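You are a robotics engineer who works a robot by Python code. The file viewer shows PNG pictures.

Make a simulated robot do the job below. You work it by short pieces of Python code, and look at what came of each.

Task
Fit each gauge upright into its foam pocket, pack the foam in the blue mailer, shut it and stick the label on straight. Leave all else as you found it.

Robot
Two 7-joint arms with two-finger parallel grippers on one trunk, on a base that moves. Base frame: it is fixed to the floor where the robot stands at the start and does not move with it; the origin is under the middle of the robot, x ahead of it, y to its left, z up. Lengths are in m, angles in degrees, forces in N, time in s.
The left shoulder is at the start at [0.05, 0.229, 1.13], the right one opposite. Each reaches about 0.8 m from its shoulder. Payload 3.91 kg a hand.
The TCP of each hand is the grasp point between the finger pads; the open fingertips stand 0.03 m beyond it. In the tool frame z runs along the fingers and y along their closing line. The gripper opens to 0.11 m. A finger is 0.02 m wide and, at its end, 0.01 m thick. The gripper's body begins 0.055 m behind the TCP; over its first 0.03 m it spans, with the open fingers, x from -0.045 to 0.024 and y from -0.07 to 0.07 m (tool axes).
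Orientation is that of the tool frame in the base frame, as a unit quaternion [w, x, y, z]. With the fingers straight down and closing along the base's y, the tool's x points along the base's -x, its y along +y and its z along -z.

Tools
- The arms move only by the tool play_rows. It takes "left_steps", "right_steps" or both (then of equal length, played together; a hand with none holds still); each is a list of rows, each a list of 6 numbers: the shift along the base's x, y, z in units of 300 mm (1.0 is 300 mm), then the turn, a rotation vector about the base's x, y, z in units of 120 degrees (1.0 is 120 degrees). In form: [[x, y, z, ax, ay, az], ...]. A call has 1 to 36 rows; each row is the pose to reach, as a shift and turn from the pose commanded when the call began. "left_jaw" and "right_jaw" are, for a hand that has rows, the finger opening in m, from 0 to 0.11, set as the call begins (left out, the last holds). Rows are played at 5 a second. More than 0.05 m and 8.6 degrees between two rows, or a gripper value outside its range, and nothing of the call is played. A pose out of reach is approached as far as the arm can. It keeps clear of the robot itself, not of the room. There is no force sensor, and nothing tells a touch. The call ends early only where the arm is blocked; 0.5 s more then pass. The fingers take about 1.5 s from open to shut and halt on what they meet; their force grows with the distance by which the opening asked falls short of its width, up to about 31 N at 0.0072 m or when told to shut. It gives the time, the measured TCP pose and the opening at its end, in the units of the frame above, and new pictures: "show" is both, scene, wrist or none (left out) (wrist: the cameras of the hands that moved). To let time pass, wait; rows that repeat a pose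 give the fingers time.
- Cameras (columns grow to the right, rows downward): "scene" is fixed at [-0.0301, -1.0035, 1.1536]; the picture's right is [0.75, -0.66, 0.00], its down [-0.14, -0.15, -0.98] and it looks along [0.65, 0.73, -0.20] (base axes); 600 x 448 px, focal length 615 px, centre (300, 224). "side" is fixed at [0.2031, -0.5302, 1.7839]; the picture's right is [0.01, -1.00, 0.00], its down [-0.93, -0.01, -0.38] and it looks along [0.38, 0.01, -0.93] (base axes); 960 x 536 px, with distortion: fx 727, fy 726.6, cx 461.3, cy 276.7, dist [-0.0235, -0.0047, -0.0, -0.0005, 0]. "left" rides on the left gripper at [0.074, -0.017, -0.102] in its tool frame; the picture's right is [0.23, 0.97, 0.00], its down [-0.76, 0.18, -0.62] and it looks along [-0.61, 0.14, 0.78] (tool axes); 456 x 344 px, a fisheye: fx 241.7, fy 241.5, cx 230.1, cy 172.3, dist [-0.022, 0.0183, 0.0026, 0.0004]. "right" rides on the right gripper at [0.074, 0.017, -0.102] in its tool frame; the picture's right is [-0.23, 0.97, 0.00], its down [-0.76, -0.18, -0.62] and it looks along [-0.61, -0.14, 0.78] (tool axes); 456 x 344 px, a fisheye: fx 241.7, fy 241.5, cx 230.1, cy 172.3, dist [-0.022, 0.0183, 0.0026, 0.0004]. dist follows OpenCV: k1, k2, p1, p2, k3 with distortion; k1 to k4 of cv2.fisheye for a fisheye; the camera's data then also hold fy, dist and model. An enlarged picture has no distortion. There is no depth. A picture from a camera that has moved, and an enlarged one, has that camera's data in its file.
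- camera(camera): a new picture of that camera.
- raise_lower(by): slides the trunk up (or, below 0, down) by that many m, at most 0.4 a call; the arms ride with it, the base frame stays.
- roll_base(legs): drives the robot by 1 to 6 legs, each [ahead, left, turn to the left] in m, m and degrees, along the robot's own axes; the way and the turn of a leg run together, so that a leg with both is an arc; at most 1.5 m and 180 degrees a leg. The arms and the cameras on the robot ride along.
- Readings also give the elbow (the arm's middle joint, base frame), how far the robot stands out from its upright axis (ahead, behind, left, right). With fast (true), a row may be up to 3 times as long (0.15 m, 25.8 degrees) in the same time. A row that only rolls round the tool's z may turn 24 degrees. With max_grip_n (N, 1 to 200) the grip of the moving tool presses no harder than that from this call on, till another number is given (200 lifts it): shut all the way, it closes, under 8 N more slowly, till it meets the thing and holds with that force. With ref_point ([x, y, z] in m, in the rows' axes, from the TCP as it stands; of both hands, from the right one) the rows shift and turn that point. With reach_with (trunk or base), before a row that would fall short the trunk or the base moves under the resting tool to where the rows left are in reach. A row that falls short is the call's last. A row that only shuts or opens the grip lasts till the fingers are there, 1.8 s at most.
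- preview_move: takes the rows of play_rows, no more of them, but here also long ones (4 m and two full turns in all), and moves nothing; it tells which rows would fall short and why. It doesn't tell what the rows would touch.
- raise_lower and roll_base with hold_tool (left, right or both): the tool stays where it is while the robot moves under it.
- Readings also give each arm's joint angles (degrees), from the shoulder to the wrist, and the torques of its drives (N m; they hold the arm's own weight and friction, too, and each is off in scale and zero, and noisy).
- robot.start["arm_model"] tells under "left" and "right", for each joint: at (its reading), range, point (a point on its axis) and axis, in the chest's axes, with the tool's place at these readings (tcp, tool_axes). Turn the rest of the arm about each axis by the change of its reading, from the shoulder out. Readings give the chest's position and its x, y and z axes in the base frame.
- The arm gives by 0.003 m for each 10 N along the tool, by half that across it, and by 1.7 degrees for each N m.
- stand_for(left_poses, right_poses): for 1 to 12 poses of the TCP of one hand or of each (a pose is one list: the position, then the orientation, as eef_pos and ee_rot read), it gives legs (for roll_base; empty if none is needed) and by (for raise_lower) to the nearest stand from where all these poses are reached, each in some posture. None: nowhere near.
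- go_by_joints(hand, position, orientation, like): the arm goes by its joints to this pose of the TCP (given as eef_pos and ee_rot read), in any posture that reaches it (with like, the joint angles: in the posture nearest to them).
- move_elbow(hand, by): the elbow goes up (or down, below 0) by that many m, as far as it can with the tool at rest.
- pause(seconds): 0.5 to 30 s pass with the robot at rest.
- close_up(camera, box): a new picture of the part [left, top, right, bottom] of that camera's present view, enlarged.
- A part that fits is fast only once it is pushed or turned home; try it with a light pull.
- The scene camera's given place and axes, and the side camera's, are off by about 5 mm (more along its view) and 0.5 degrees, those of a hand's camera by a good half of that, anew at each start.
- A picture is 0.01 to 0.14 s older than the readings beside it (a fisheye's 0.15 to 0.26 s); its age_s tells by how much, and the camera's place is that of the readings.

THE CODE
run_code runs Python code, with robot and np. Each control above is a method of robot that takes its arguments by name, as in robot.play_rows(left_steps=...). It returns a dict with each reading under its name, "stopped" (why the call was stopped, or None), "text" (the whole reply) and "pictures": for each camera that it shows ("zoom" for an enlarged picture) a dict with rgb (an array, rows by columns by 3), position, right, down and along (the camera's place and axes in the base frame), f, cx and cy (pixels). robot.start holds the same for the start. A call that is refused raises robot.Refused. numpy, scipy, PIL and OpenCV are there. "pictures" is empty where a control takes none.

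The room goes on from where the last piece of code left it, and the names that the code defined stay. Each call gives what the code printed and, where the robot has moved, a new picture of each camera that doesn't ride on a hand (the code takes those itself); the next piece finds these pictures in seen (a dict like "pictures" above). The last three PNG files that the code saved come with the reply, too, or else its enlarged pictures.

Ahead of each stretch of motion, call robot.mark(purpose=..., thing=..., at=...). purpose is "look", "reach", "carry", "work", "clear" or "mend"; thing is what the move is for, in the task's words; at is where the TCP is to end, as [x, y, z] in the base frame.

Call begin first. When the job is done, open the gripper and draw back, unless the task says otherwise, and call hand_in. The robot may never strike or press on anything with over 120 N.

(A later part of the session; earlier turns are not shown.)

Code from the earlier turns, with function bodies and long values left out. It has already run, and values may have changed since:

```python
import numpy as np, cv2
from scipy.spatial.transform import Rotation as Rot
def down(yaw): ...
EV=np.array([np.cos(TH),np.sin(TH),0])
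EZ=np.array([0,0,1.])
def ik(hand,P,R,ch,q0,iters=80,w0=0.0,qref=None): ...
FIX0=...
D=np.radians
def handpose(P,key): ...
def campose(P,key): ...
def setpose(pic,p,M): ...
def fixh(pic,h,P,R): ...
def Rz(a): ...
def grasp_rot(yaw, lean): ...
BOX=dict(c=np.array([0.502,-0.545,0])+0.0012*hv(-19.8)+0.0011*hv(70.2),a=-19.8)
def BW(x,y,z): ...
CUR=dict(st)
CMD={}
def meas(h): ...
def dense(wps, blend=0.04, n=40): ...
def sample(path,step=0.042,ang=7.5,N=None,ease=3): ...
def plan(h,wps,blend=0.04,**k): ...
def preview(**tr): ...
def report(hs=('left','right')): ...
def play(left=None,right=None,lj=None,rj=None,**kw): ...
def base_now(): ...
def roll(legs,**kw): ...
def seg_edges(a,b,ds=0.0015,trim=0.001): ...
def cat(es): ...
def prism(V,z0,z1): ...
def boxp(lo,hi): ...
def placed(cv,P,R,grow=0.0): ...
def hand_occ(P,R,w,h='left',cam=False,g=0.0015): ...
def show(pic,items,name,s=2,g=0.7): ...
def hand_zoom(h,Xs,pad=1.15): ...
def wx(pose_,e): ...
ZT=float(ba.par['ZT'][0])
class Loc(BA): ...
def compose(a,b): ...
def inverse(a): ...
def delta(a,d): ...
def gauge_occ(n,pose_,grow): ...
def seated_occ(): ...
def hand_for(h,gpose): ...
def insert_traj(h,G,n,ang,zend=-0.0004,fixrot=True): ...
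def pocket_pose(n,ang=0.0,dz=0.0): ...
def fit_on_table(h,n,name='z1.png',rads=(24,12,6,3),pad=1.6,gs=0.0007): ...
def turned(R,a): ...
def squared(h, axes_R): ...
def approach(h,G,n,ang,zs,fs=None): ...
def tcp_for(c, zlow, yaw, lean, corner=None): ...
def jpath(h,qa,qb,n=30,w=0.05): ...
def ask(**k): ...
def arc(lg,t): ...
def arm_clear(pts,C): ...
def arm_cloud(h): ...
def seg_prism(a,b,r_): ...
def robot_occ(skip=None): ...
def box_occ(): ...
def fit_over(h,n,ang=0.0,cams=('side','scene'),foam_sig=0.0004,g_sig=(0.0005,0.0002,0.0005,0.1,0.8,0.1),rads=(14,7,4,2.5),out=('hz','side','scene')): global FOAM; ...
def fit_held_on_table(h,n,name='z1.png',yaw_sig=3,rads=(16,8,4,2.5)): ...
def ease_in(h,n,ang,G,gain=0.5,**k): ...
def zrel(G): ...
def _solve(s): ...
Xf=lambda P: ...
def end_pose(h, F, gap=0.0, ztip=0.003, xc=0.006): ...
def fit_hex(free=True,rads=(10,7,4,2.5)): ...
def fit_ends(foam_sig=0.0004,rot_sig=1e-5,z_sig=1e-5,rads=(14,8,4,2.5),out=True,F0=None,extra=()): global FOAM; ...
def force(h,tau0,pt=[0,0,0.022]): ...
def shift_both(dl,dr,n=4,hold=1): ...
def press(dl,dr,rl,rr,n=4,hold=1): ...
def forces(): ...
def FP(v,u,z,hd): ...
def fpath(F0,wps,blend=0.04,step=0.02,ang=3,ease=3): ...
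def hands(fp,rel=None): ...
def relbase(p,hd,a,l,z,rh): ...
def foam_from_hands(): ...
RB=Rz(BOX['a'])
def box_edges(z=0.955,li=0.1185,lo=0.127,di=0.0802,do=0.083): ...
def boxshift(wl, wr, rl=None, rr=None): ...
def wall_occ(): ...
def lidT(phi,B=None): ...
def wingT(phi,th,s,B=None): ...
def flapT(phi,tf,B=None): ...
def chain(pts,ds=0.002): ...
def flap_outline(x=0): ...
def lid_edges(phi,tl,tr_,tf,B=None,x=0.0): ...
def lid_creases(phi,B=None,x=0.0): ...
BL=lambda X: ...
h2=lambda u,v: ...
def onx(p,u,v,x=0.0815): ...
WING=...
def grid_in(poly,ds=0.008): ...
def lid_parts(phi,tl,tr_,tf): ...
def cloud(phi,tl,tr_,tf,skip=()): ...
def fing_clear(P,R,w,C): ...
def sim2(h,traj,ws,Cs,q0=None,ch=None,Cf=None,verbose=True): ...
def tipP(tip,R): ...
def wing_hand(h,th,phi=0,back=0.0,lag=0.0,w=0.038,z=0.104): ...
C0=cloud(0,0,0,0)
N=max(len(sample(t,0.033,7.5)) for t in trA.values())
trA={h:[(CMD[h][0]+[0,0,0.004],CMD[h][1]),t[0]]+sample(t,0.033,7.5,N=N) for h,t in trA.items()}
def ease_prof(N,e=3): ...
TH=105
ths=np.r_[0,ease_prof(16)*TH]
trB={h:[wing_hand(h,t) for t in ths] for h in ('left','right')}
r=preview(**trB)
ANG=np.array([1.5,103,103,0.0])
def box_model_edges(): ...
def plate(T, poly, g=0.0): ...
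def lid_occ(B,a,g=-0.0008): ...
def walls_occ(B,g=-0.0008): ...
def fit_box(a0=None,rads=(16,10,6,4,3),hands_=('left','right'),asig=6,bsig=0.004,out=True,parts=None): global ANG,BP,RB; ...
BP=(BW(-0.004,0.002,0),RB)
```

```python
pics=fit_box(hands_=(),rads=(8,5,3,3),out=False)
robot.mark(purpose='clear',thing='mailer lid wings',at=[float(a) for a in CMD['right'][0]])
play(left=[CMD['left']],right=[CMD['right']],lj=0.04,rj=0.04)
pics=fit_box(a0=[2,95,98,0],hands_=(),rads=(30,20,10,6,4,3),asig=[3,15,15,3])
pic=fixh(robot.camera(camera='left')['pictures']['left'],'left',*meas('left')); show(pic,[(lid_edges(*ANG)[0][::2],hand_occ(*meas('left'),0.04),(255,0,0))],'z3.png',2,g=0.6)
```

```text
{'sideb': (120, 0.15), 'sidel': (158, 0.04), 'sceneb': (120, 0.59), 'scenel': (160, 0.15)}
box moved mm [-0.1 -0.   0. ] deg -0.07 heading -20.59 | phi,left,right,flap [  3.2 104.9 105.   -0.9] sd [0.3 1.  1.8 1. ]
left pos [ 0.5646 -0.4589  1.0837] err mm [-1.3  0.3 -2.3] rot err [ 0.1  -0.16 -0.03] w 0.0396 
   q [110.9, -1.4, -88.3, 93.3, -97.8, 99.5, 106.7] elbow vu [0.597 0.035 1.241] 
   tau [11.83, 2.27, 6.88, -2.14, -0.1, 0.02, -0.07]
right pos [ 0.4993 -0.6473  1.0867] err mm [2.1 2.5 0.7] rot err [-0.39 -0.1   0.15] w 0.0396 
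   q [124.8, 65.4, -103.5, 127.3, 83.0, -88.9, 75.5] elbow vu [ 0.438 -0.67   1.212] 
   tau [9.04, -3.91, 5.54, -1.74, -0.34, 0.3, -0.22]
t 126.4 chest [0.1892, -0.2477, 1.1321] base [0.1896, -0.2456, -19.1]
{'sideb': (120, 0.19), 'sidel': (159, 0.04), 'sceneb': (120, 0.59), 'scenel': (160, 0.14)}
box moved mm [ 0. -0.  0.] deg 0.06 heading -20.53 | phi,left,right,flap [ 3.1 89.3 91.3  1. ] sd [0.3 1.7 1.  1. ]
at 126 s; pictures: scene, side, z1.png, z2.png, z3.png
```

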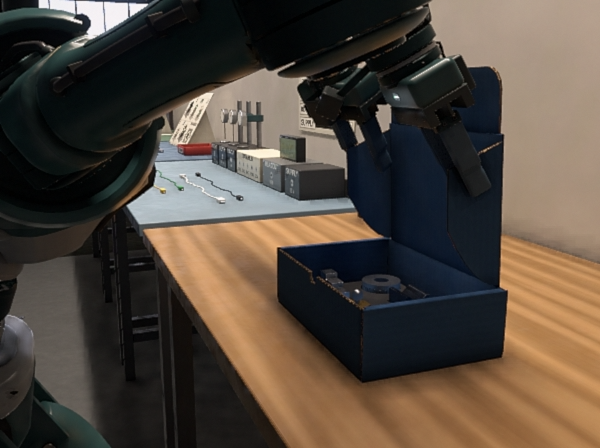

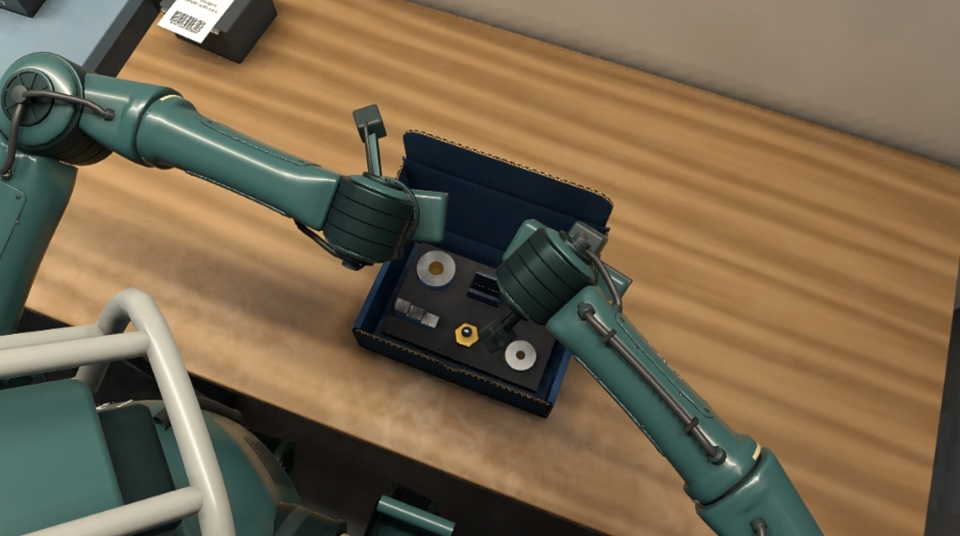

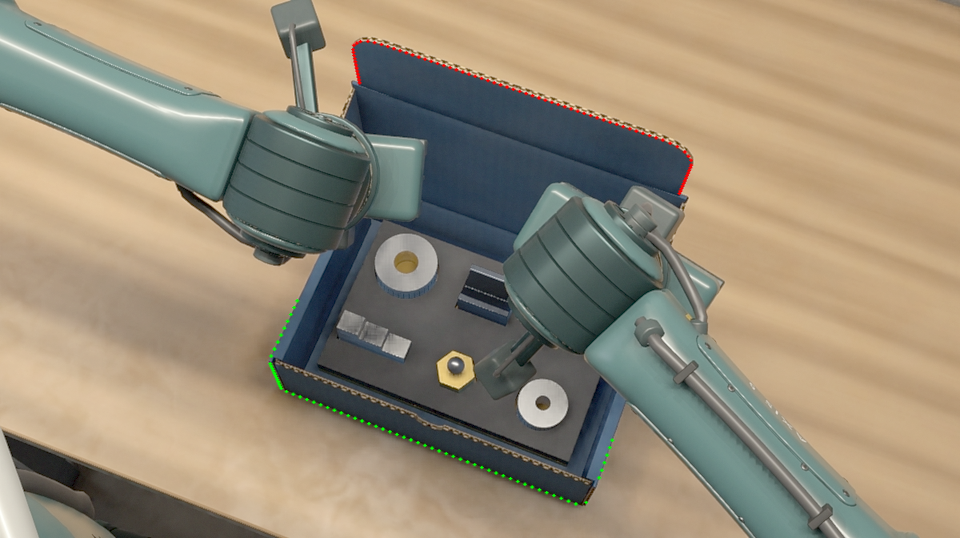

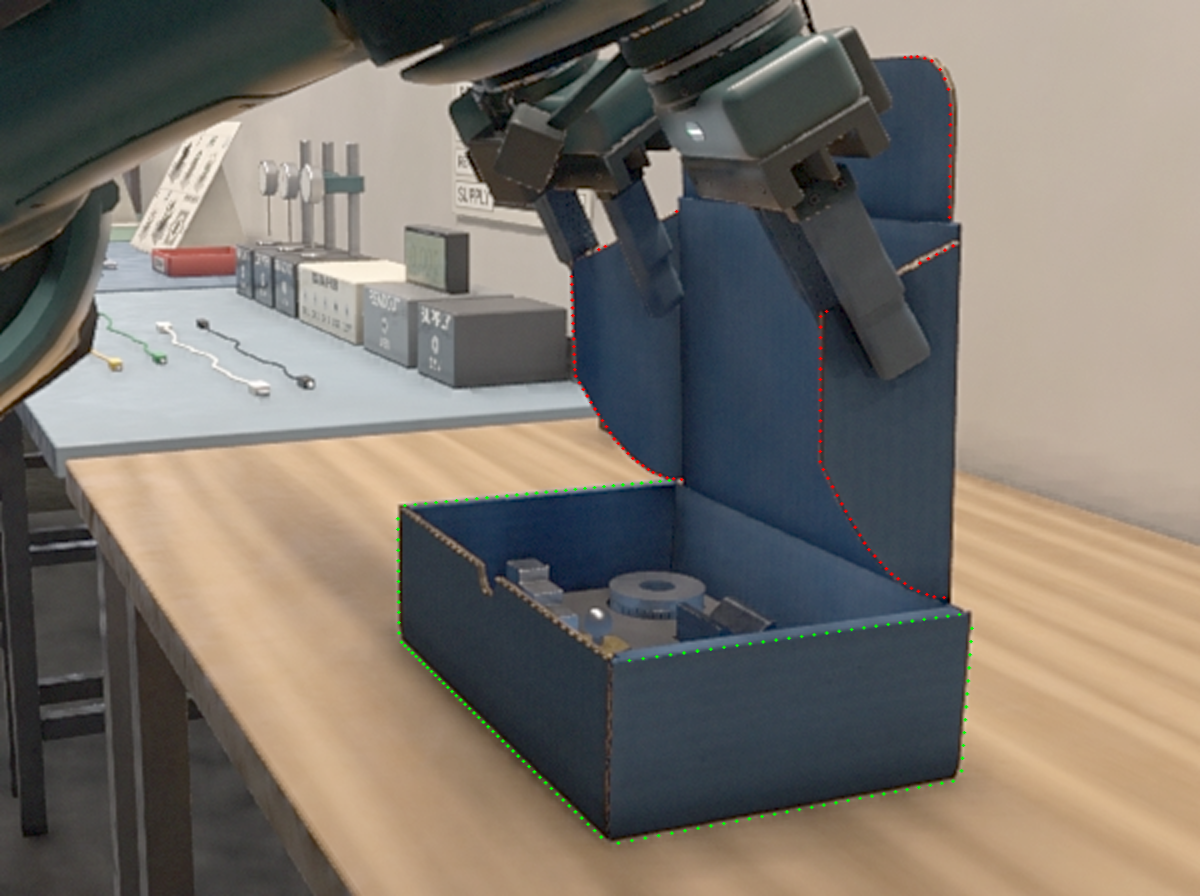

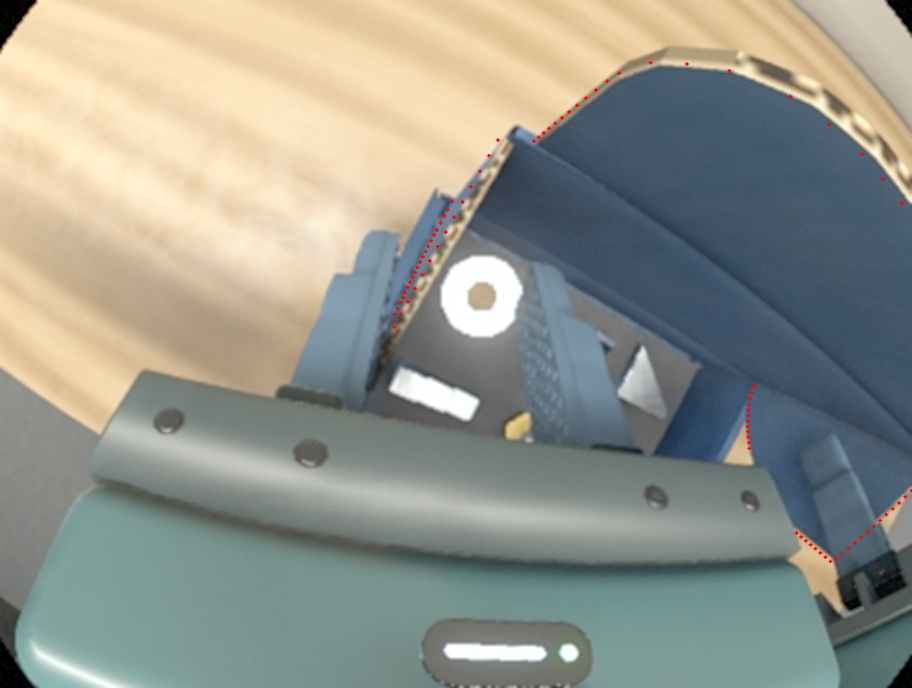

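```python
play(left=[CMD['left']],right=[CMD['right']],lj=0.085,rj=0.085)
pics=fit_box(a0=[3,78,80,0],hands_=(),rads=(30,20,10,6,4,3),asig=[3,15,15,3])
pic=fixh(robot.camera(camera='left')['pictures']['left'],'left',*meas('left')); show(pic,[(lid_edges(*ANG)[0][::2],hand_occ(*meas('left'),0.085),(255,0,0))],'z3.png',2,g=0.6)
```

```text
left pos [ 0.565  -0.4572  1.0854] err mm [-0.9  2.  -0.6] rot err [ 0.02 -0.16 -0.17] w 0.0853 
   q [111.0, -1.4, -88.2, 93.2, -97.7, 99.5, 106.6] elbow vu [0.597 0.035 1.241] 
   tau [12.12, 3.04, 6.82, -2.4, -0.2, 0.11, -0.04]
right pos [ 0.4984 -0.6477  1.087 ] err mm [1.2 2.1 1. ] rot err [-0.28 -0.02  0.27] w 0.0857 
   q [124.8, 65.4, -103.4, 127.4, 83.1, -88.9, 75.5] elbow vu [ 0.436 -0.672  1.21 ] 
   tau [9.29, -4.24, 5.22, -1.69, -0.32, 0.15, -0.21]
t 127.4 chest [0.1891, -0.2477, 1.1321] base [0.1896, -0.2456, -19.1]
{'sideb': (120, 0.19), 'sidel': (157, 0.04), 'sceneb': (120, 0.57), 'scenel': (160, 0.12)}
box moved mm [-0.   0.1  0. ] deg -0.01 heading -20.54 | phi,left,right,flap [ 3.8 70.5 71.3  1.3] sd [0.2 5.  0.6 0.8]
at 127 s; pictures: scene, side, z1.png, z2.png, z3.png
```

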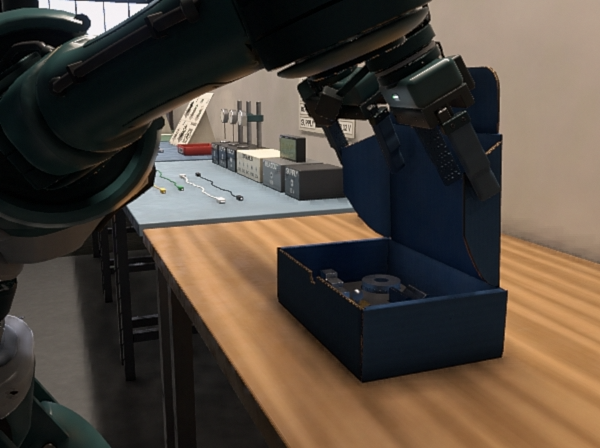

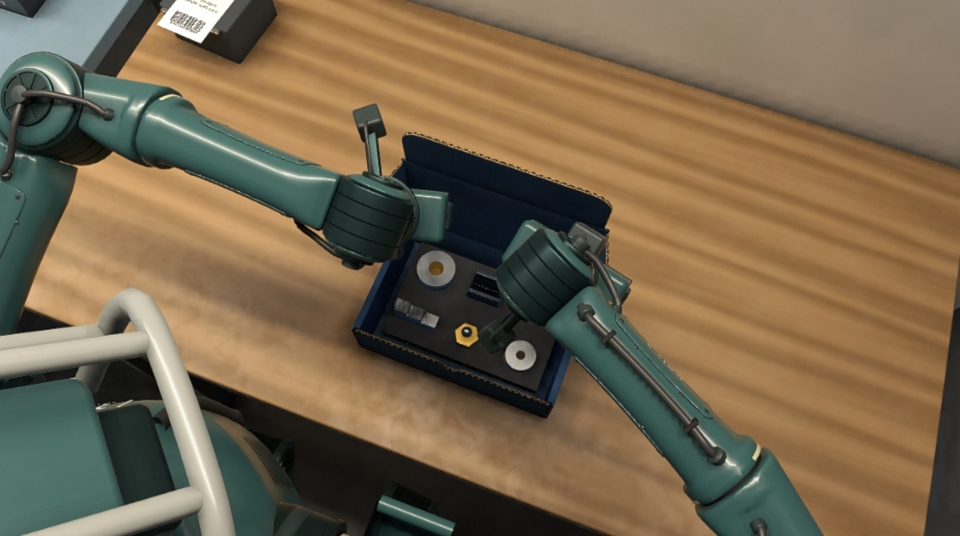

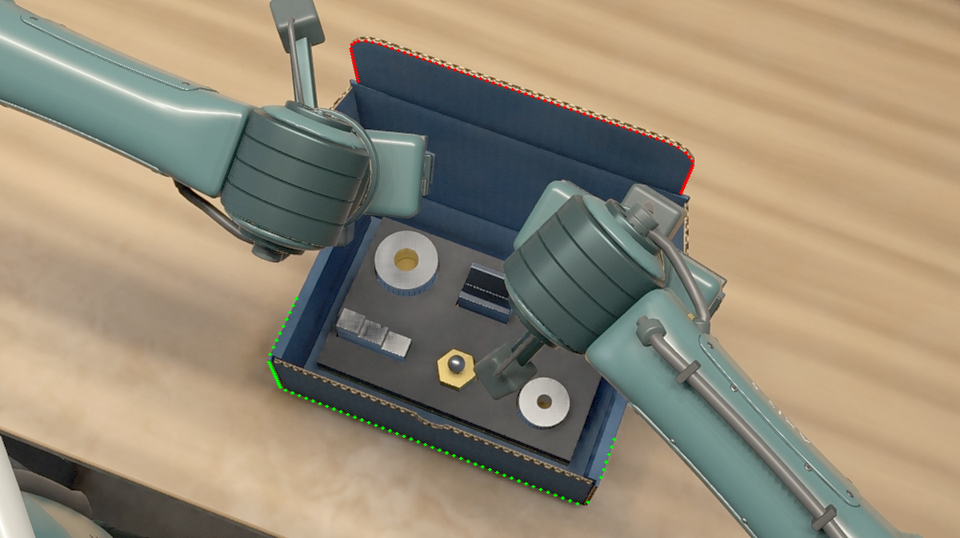

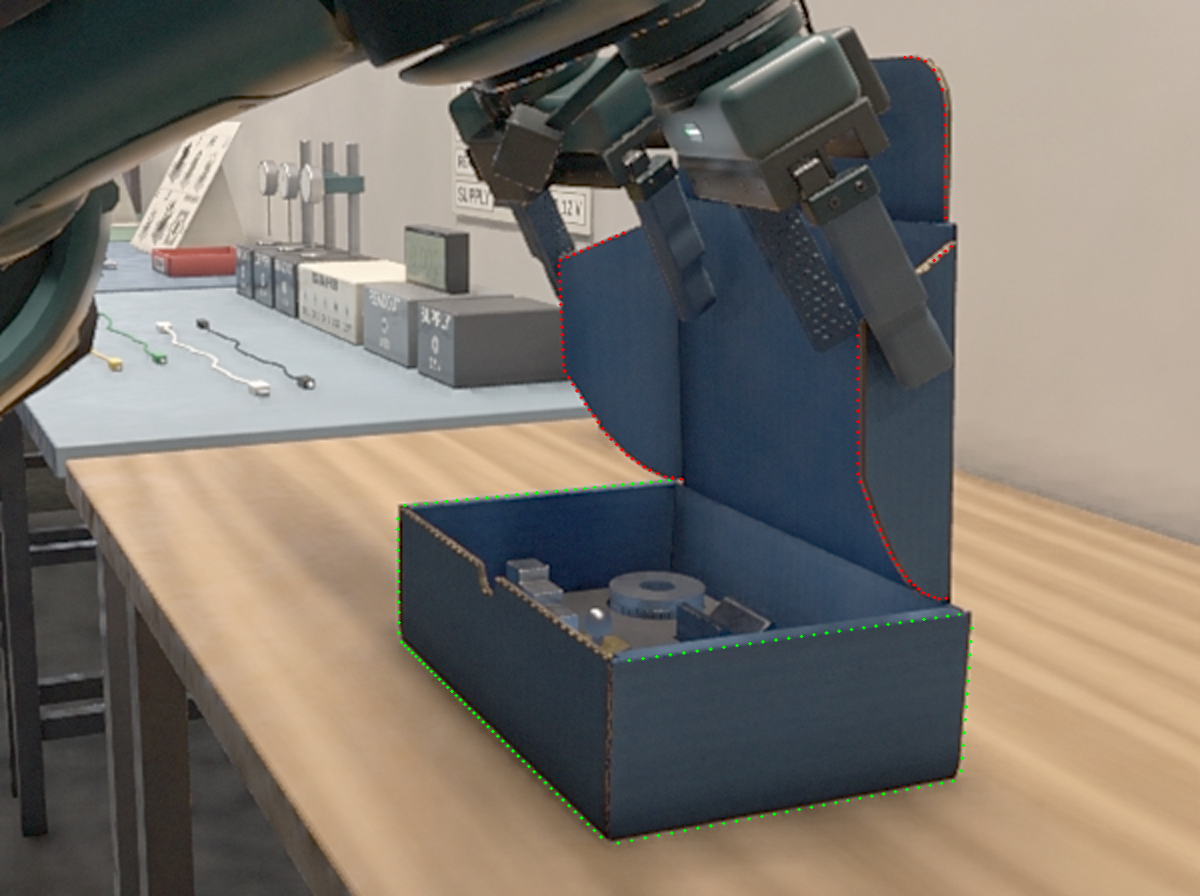

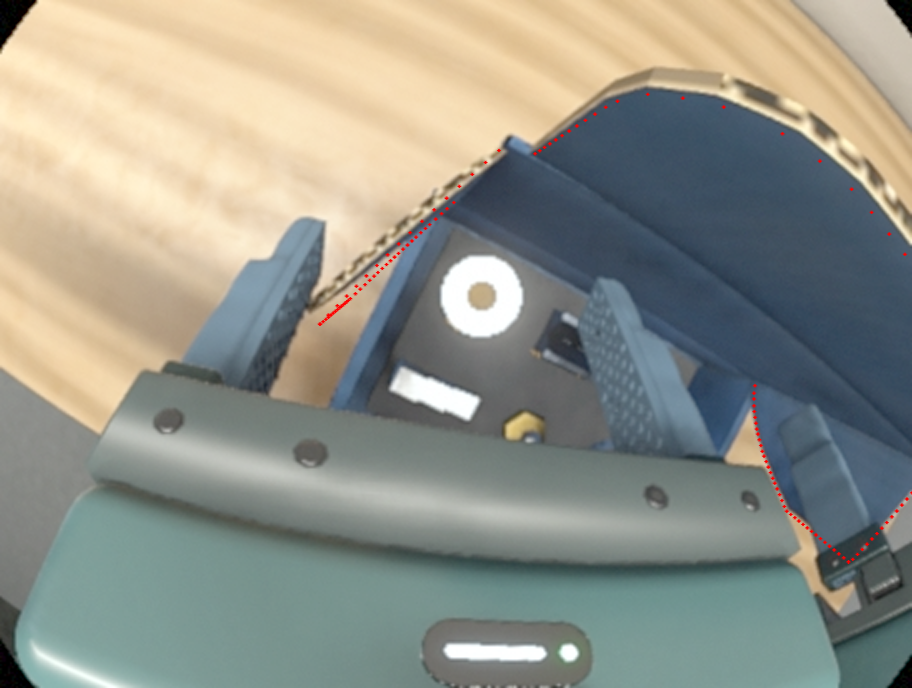

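```python
def wing_hand(h,th,phi=0,back=0.0,lag=0.0,w=0.038,z=0.104,lean=30):
    s=1 if h=='left' else -1; R=Rz(-s*lag)*grasp_rot(90,-s*lean); tip=np.array([0,s*w,z])-back*R.apply([0,0,1])
    return compose(wingT(phi,th,s),tipP(tip,R))
PH=48.0; WV=0.074; RV=0.036; YV=-0.01
def swingL(phi,**k): return wing_hand('left',93,phi,w=0.046,z=0.100,lean=42,**k)
def swingR(phi,**k): t=(phi-3)/(PH-3); return wing_hand('right',95,phi,w=0.040+0.008*t,z=0.104+0.004*t,lean=30-22*t,**k)
def Rv(psi): return RB*Rot.from_euler('y',-psi,degrees=True)*down(90)     # closing line along the box's x, camera to the right
def vee(phi,tf,psi=None,gap=0.0,r=RV,w=WV):
    psi=phi-60 if psi is None else psi; R=Rv(psi); F=flapT(phi,tf); n=F[1].apply([1,0,0]); d=F[1].apply([0,0,1])
    fy=R.apply([0,1,0]); fy=fy*np.sign(-fy@RB.apply([1,0,0]))     # towards the front finger
    back=min(0,0.010*(fy@n))
    K=F[0]+F[1].apply([0,YV,0])+d*r+n*(0.0015+gap-back)
    return tipP(K-fy*w/2,R)
def shifted(tr_,d): return [(p+d*EV,R) for p,R in tr_]
phs=3+(PH-3)*np.linspace(0,1,12)
for d in (0.08,0.11,0.14):
    p,hd=base_now(); chm=(p-d*EV+1.13*EZ,Rz(hd).as_matrix()); print('==== back',d)
    for h,f in (('left',swingL),('right',swingR)):
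        q0=np.array(CUR[h+'_joint angles'])
        for t in np.linspace(0,1,8): q0=ik(h,*CMD[h],(p-t*d*EV+1.13*EZ,chm[1]),q0)[0]
        T=sample(dense([CMD[h],f(3)]))+[f(a) for a in phs]; n0=len(T)-len(phs)
        q0=sim2(h,T,0.007,lambda i: cloud(phs[max(0,i-n0)],93,95,0,skip=(h,)),q0=q0,ch=chm)
    tr={h:sample(dense([CMD[h],(CMD[h][0]+d*EV,CMD[h][1])]),N=5)+shifted(sample(dense([CMD[h],f(3)]),N=4)+[f(a) for a in phs],d) for h,f in (('left',swingL),('right',swingR))}
    preview(**tr)
```

```text
==== back 0.08
left 17 rows; ik err 0.0000 {'fing': (0.021, 0), 'body': (0.024, 16), 'neck': (0.057, 16), 'cam': (0.031, 0), 'upper': (0.18, 16), 'fore': (0.111, 16), 'wrist': (0.094, 0), 'elbow': (0.17, 16)} 
  qmin [ 106.  -18. -128.   78. -154.   88.   93.] qmax [ 111.    4.  -91.  115. -102.  113.  144.] end [ 107.  -18. -128.  112. -153.  113.  144.] maxstep 7.0 elbow [ 0.51  -0.047  1.204] wrist [ 0.413 -0.233  0.989]
right 15 rows; ik err 0.0221 {'fing': (0.02, 0), 'body': (0.011, 14), 'neck': (0.038, 14), 'cam': (0.069, 14), 'upper': (0.278, 14), 'fore': (0.071, 14), 'wrist': (0.052, 14), 'elbow': (0.285, 0)} 
  qmin [ 115.   59. -132.  112.   35.  -82.   59.] qmax [ 127.   81. -104.  142.   81.  -62.   84.] end [ 127.   81. -132.  142.   35.  -62.   84.] maxstep 12.0 elbow [ 0.295 -0.699  1.158] wrist [ 0.462 -0.453  1.118]
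preview: right hand would fall short: row 20, 21 (row 20: joint 4 at its end (1 is at the shoulder); short by 0.008 m and 2.0 degrees; the last pose is in reach with the trunk moved by -0.1 m; with reach_with the robot looks for a place from which the rows are in reach)
==== back 0.11
left 17 rows; ik err 0.0000 {'fing': (0.021, 0), 'body': (0.024, 16), 'neck': (0.057, 16), 'cam': (0.031, 0), 'upper': (0.201, 16), 'fore': (0.115, 0), 'wrist': (0.095, 0), 'elbow': (0.189, 16)} 
  qmin [ 103.  -13. -126.   71. -161.   84.   87.] qmax [ 110.    3.  -92.  111. -103.  110.  136.] end [ 103.  -13. -126.  108. -161.  110.  136.] maxstep 8.0 elbow [ 0.494 -0.019  1.184] wrist [ 0.413 -0.233  0.989]
right 15 rows; ik err 0.0000 {'fing': (0.02, 0), 'body': (0.011, 14), 'neck': (0.038, 14), 'cam': (0.069, 14), 'upper': (0.302, 14), 'fore': (0.092, 14), 'wrist': (0.073, 14), 'elbow': (0.288, 0)} 
  qmin [ 108.   55. -113.  105.   33.  -80.   57.] qmax [ 119.   80. -105.  141.   81.  -64.   83.] end [ 108.   80. -113.  141.   33.  -64.   83.] maxstep 6.0 elbow [ 0.277 -0.698  1.146] wrist [ 0.44  -0.446  1.116]
preview: every row is in reach
==== back 0.14
left 17 rows; ik err 0.0000 {'fing': (0.021, 0), 'body': (0.024, 16), 'neck': (0.057, 16), 'cam': (0.031, 0), 'upper': (0.219, 16), 'fore': (0.115, 0), 'wrist': (0.095, 0), 'elbow': (0.206, 16)} 
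  qmin [ 103.  -11. -127.   62. -162.   81.   81.] qmax [ 109.    3.  -93.  106. -104.  105.  135.] end [ 103.  -11. -127.  104. -162.  105.  135.] maxstep 9.0 elbow [ 0.466 -0.012  1.186] wrist [ 0.413 -0.233  0.989]
right 15 rows; ik err 0.0000 {'fing': (0.02, 0), 'body': (0.011, 14), 'neck': (0.038, 14), 'cam': (0.069, 14), 'upper': (0.321, 0), 'fore': (0.092, 14), 'wrist': (0.073, 14), 'elbow': (0.291, 0)} 
  qmin [ 107.   51. -112.   97.   34.  -78.   54.] qmax [ 117.   76. -105.  135.   81.  -62.   83.] end [ 107.   76. -112.  135.   34.  -62.   83.] maxstep 6.0 elbow [ 0.269 -0.691  1.151] wrist [ 0.44  -0.446  1.116]
preview: every row is in reach
at 127 s; pictures: scene, side
```

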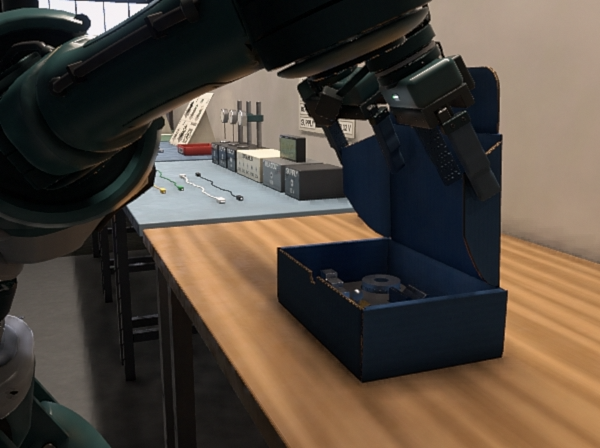

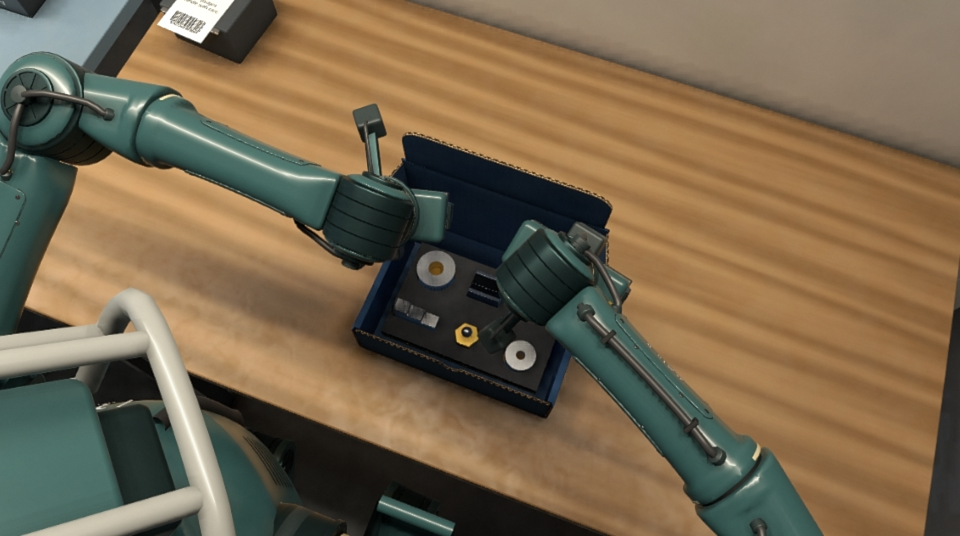

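```python
before={h:meas(h) for h in CMD}
robot.mark(purpose='work',thing='mailer lid',at=[float(a) for a in CMD['right'][0]])
r=roll([[-0.125,0.0,0.0]],hold_tool='both'); print(r['text'][:200] if r['stopped'] else '')
report()
for h in CMD: print(h,'drift mm',(RB.inv().apply(meas(h)[0]-before[h][0])*1000).round(1))
pics=fit_box(hands_=(),rads=(12,8,4,3),asig=[3,8,8,3])
pic=fixh(robot.camera(camera='left')['pictures']['left'],'left',*meas('left')); show(pic,[(lid_edges(*ANG)[0][::2],hand_occ(*meas('left'),0.085),(255,0,0))],'z3.png',2,g=0.6)
```

```text
stopped None base vu [ 0.1388 -0.1683  0.    ] hd 0.40000000000000213

left pos [ 0.5648 -0.457   1.0854] err mm [0. 0. 0.] rot err [0. 0. 0.] w 0.0853 
   q [107.7, -5.8, -92.0, 65.2, -102.5, 91.3, 83.9] elbow vu [0.478 0.011 1.22 ] 
   tau [14.0, 3.2, 6.17, -1.71, -0.23, -0.17, -0.03]
right pos [ 0.4987 -0.6474  1.0863] err mm [0. 0. 0.] rot err [0. 0. 0.] w 0.0858 
   q [117.4, 50.8, -104.5, 99.6, 81.0, -80.5, 63.9] elbow vu [ 0.38  -0.623  1.221] 
   tau [12.75, -2.69, 6.39, -1.11, -0.41, 0.39, -0.16]
t 130.4 chest [0.0716, -0.2075, 1.1307] base [0.0743, -0.2051, -19.2]
left drift mm [-0.3  0.1  0. ]
right drift mm [ 0.2  0.4 -0.7]
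{'sideb': (120, 0.11), 'sidel': (160, 0.05), 'sceneb': (120, 0.6), 'scenel': (160, 0.18)}
box moved mm [0.2 0.  0. ] deg -0.09 heading -20.63 | phi,left,right,flap [ 0.8 68.8 66.7 -2. ] sd [0.3 5.1 0.6 1. ]
at 130 s; pictures: scene, side, z1.png, z2.png, z3.png
```

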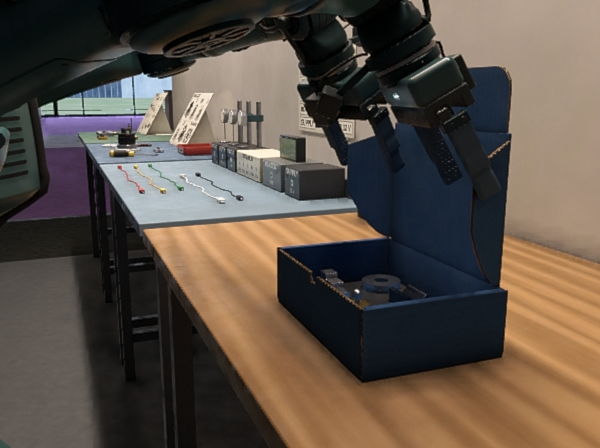

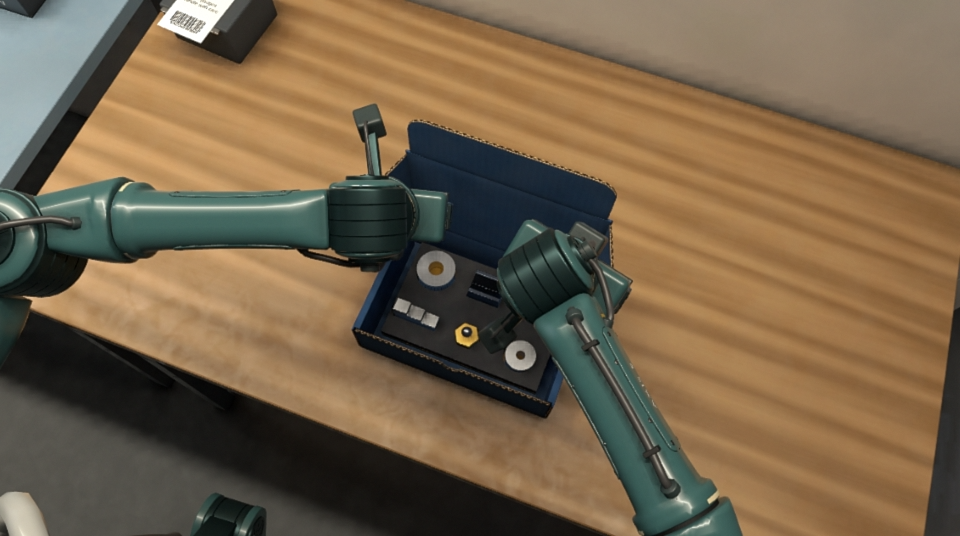

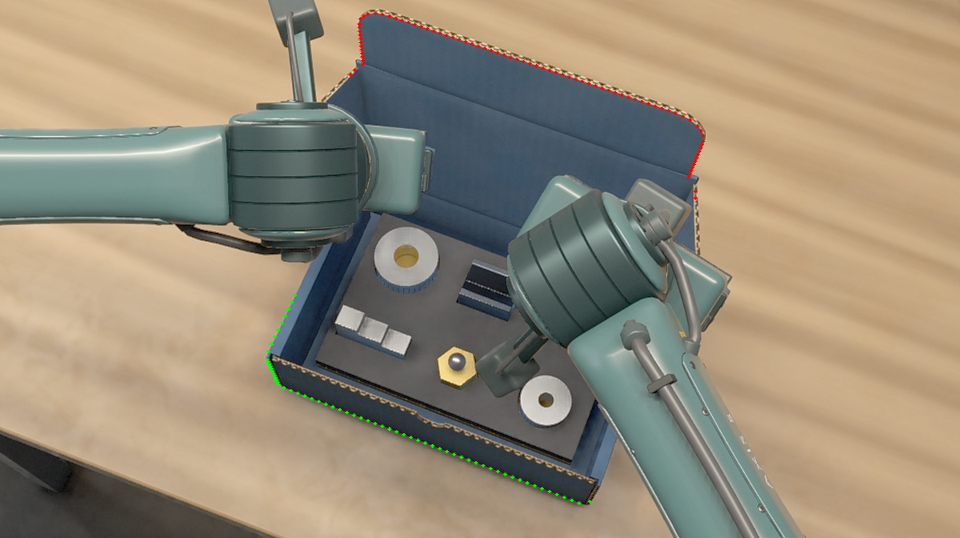

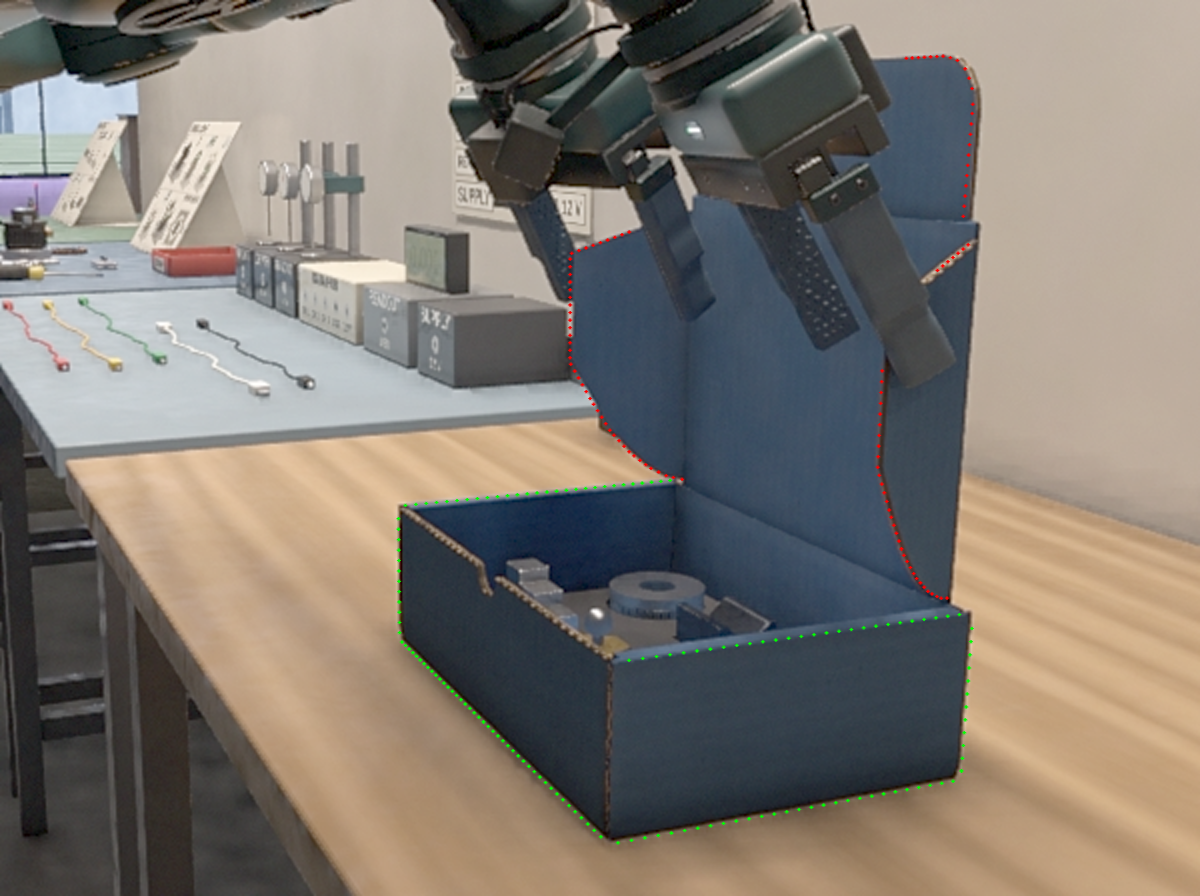

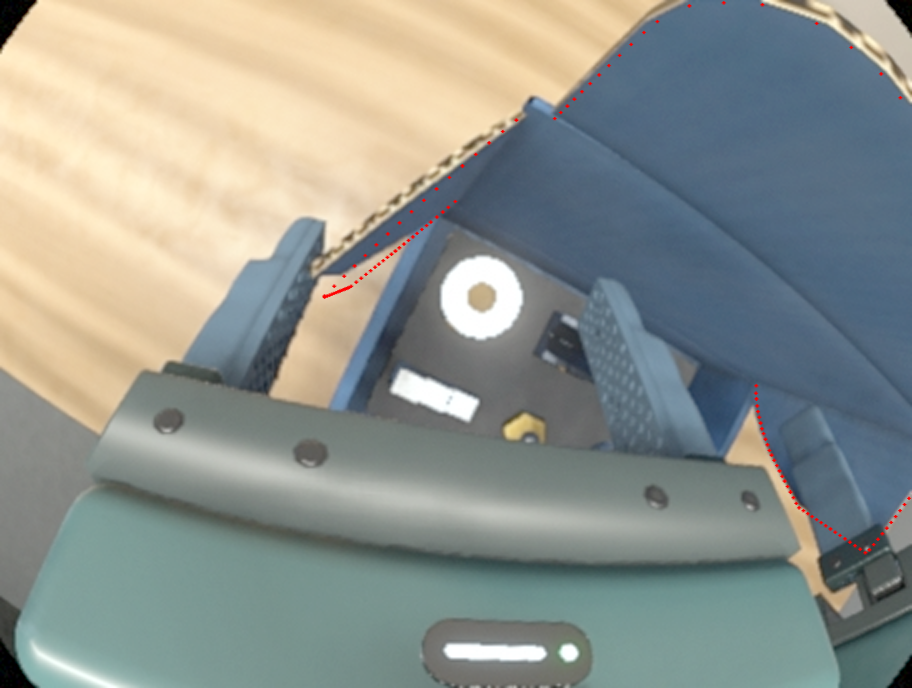

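```python
P0=-6.0
tR=wing_hand('right',95,P0,w=0.052,z=0.101,lean=34); tL1=wing_hand('left',94,P0,w=0.051,z=0.101,lean=36); tL2=wing_hand('left',93,P0,w=0.044,z=0.099,lean=42)
for h,t in (('right',tR),('left',tL1),('left',tL2)): print(h,(RB.inv().apply(t[0]-CMD[h][0])*1000).round(1),np.degrees((t[1]*CMD[h][1].inv()).magnitude()).round(1))
tr={'right':[CMD['right']]*2+plan('right',[tR],N=5,ease=2),'left':[CMD['left']]*2+plan('left',[tL1],N=5,ease=2)+sample(dense([tL1,tL2]),N=3,ease=1)+[tL2]}
r=preview(**{h:t+[t[-1]]*(11-len(t)) for h,t in tr.items()})
if 'every row' in r['text']:
    robot.mark(purpose='work',thing='mailer lid wings',at=[float(a) for a in tR[0]])
    play(**tr,lj=0.007,rj=0.0,max_grip_n=12)
    pics=fit_box(a0=[-5,93,95,0],hands_=(),rads=(24,14,8,4,3),asig=[5,3,3,2])
    pic=fixh(robot.camera(camera='left')['pictures']['left'],'left',*meas('left')); show(pic,[(lid_edges(*ANG)[0][::2],hand_occ(*meas('left'),0.007),(255,0,0))],'z3.png',2,g=0.6)
    def in_wing(h):
        s=1 if h=='left' else -1; rel=compose(inverse(wingT(ANG[0],ANG[1 if s>0 else 2],s)),meas(h)); zz=rel[1].apply([0,0,1]); tip=rel[0]+0.03*zz
        print(h,'tip in wing: off %.1f w %.1f s %.1f lean %.1f'%(tip[0]*1e3,s*tip[1]*1e3,tip[2]*1e3,np.degrees(np.arctan2(-s*zz[1],-zz[2]))))
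    in_wing('left'); in_wing('right')
```

```text
right [-7.5 -8.5  2. ] 9.2
left [-2.3  9.2  2.3] 11.7
left [ 1.8 10.7 -2.1] 14.0
preview: every row is in reach
left pos [ 0.5714 -0.449   1.0841] err mm [ 1.2 -1.4  0.8] rot err [-0.01  0.22  0.07] w 0.0088 
   q [107.4, 1.6, -92.6, 77.3, -107.6, 84.1, 78.4] elbow vu [0.481 0.047 1.224] 
   tau [14.19, 1.39, 6.85, -2.31, -0.29, -0.28, -0.11]
right pos [ 0.4892 -0.6526  1.0865] err mm [ 0.5  0.1 -1.8] rot err [-0.08 -0.09 -0.26] w 0.0025 
   q [116.7, 54.3, -102.7, 100.0, 84.4, -79.3, 52.2] elbow vu [ 0.369 -0.64   1.216] 
   tau [14.1, -4.43, 7.79, -0.78, 0.16, 0.58, -0.31]
t 137.1 chest [0.0703, -0.2074, 1.1309] base [0.0744, -0.2052, -19.2]
{'sideb': (120, 0.13), 'sidel': (160, 0.08), 'sceneb': (120, 0.54), 'scenel': (160, 0.23)}
box moved mm [-1.3 -0.   0. ] deg -0.54 heading -21.18 | phi,left,right,flap [-6.3 94.  93.7  3.2] sd [0.3 1.  1.1 0.9]
left tip in wing: off 0.3 w 42.9 s 99.6 lean 42.1
right tip in wing: off -2.0 w 49.6 s 99.2 lean 34.5
at 137 s; pictures: scene, side, z1.png, z2.png, z3.png
```

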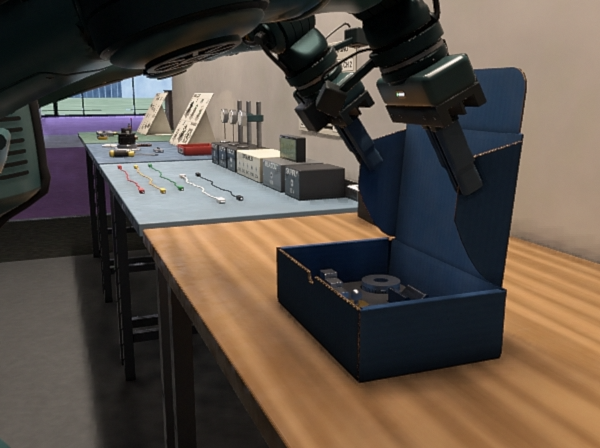

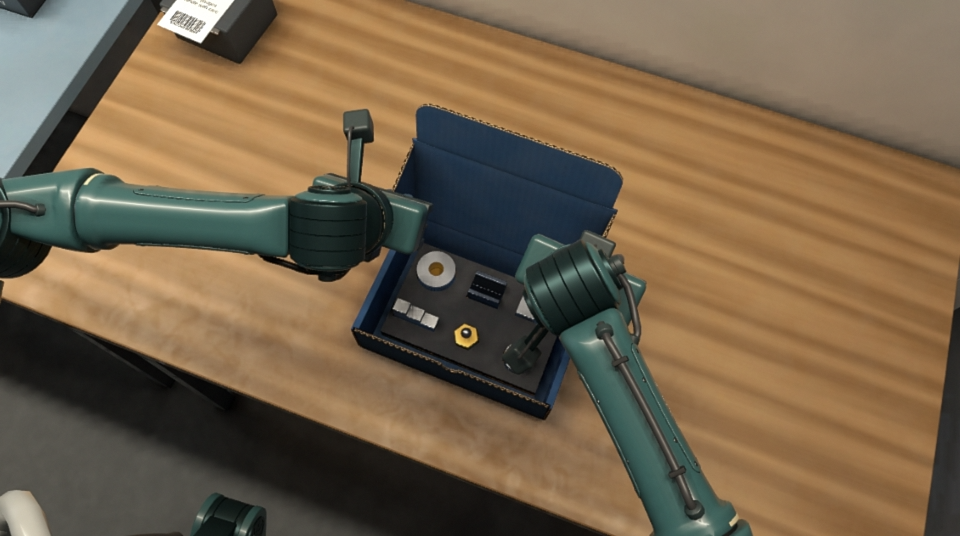

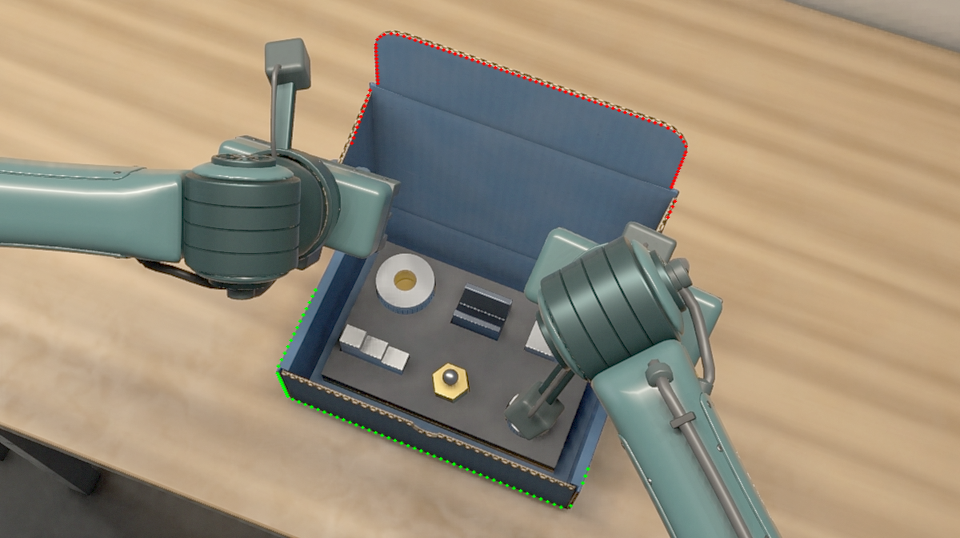

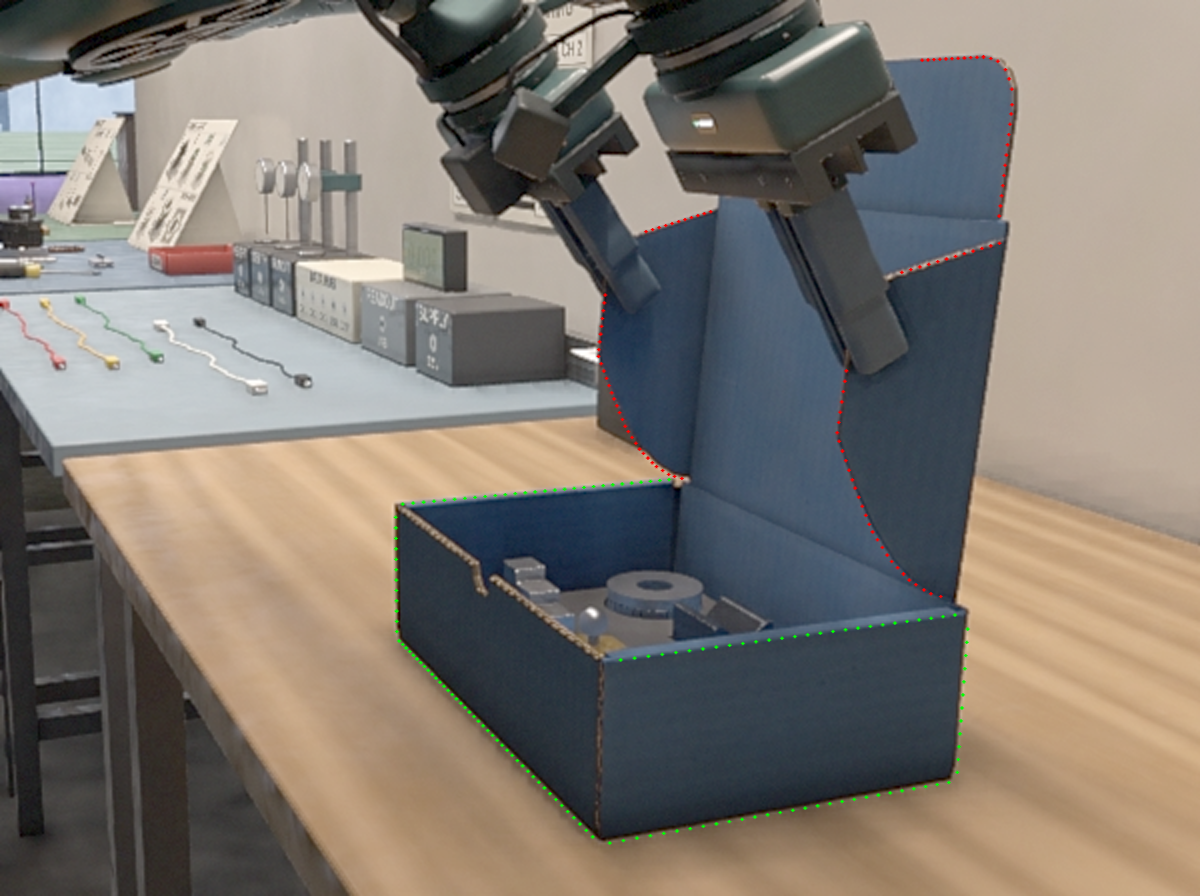

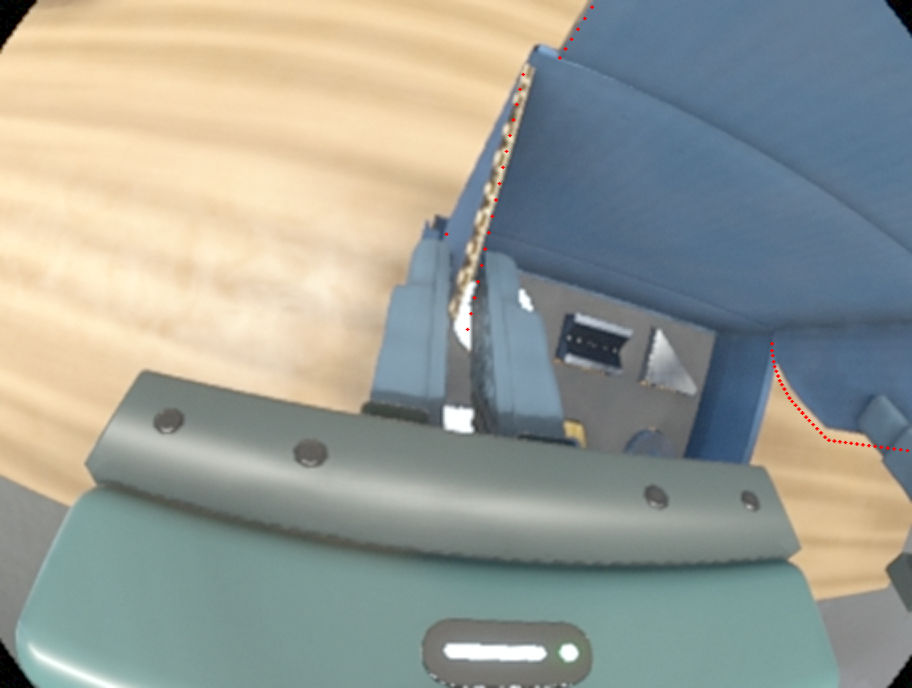

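```python
phi0=ANG[0]; relL=compose(inverse(lidT(phi0)),CMD['left']); relR0=compose(inverse(lidT(phi0)),CMD['right'])
relR1=compose(inverse(lidT(0)),wing_hand('right',96.5,0,w=0.048,z=0.102,lean=11))
def lerp(a,b,t): return a[0]+(b[0]-a[0])*t, Rot.from_rotvec((b[1]*a[1].inv()).as_rotvec()*t)*a[1]
ts=np.r_[0,0,ease_prof(14),1]; phs=phi0+(PH-phi0)*ts
tr={'left':[compose(lidT(a),relL) for a in phs],'right':[compose(lidT(a),lerp(relR0,relR1,t)) for a,t in zip(phs,ts)]}
for h in tr: sim2(h,tr[h],0.007,lambda i: cloud(phs[i],94,94,0,skip=(h,)))
r=preview(**tr)
if 'every row' in r['text']:
    robot.mark(purpose='work',thing='mailer lid',at=[float(a) for a in tr['left'][-1][0]])
    play(**tr,lj=0.0,rj=0.007)
    pics=fit_box(a0=[PH,94,94,0],hands_=(),rads=(20,12,8,4,3),asig=[3,3,3,3])
    pic=fixh(robot.camera(camera='left')['pictures']['left'],'left',*meas('left')); show(pic,[(lid_edges(*ANG)[0][::2],hand_occ(*meas('left'),0.007),(255,0,0))],'z3.png',2,g=0.6)
    in_wing('left'); in_wing('right')
```

```text
left 17 rows; ik err 0.0000 {'fing': (0.022, 16), 'body': (0.022, 16), 'neck': (0.055, 16), 'cam': (0.065, 0), 'upper': (0.21, 16), 'fore': (0.124, 16), 'wrist': (0.11, 15), 'elbow': (0.197, 16)} 
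  qmin [ 103.  -11. -128.   78. -162.   83.   78.] qmax [ 109.    4.  -93.  109. -108.  107.  137.] end [ 103.  -11. -128.  107. -162.  107.  137.] maxstep 6.0 elbow [ 0.48  -0.016  1.188] wrist [ 0.415 -0.231  0.988]
right 17 rows; ik err 0.0001 {'fing': (0.024, 15), 'body': (0.015, 16), 'neck': (0.041, 15), 'cam': (0.072, 16), 'upper': (0.307, 16), 'fore': (0.093, 16), 'wrist': (0.072, 16), 'elbow': (0.291, 1)} 
  qmin [ 104.   54. -112.  100.   26.  -79.   52.] qmax [ 117.   76. -103.  139.   85.  -65.   90.] end [ 104.   76. -112.  139.   26.  -65.   90.] maxstep 7.0 elbow [ 0.283 -0.696  1.146] wrist [ 0.436 -0.44   1.102]
preview: every row is in reach
left pos [ 0.4915 -0.4173  0.9907] err mm [-2.   0.6  1.7] rot err [-0.17 -0.64 -0.35] w 0.0024 
   q [105.0, -13.0, -129.2, 106.9, -160.2, 106.8, 139.3] elbow vu [ 0.478 -0.023  1.197] 
   tau [10.42, 4.73, 3.72, -1.92, 0.42, 0.57, 0.14]
right pos [ 0.4122 -0.6236  1.0048] err mm [-1.1  0.1  0.5] rot err [0.23 0.15 0.05] w 0.0075 
   q [104.2, 76.2, -111.9, 138.8, 27.0, -65.2, 89.8] elbow vu [ 0.283 -0.696  1.147] 
   tau [8.44, -2.12, 5.4, 1.13, -0.57, 0.37, -0.17]
t 141.1 chest [0.0711, -0.2067, 1.1306] base [0.0743, -0.2052, -19.2]
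{'sideb': (86, 0.22), 'sidel': (160, 0.34), 'sceneb': (120, 0.44), 'scenel': (132, 0.35)}
box moved mm [-0.1  0.2  0. ] deg -0.06 heading -21.24 | phi,left,right,flap [47.  93.3 96.9  3.9] sd [0.2 2.8 0.7 0.6]
left tip in wing: off 0.3 w 46.0 s 100.8 lean 44.0
right tip in wing: off 1.0 w 50.1 s 102.1 lean 11.8
at 141 s; pictures: scene, side, z1.png, z2.png, z3.png
```

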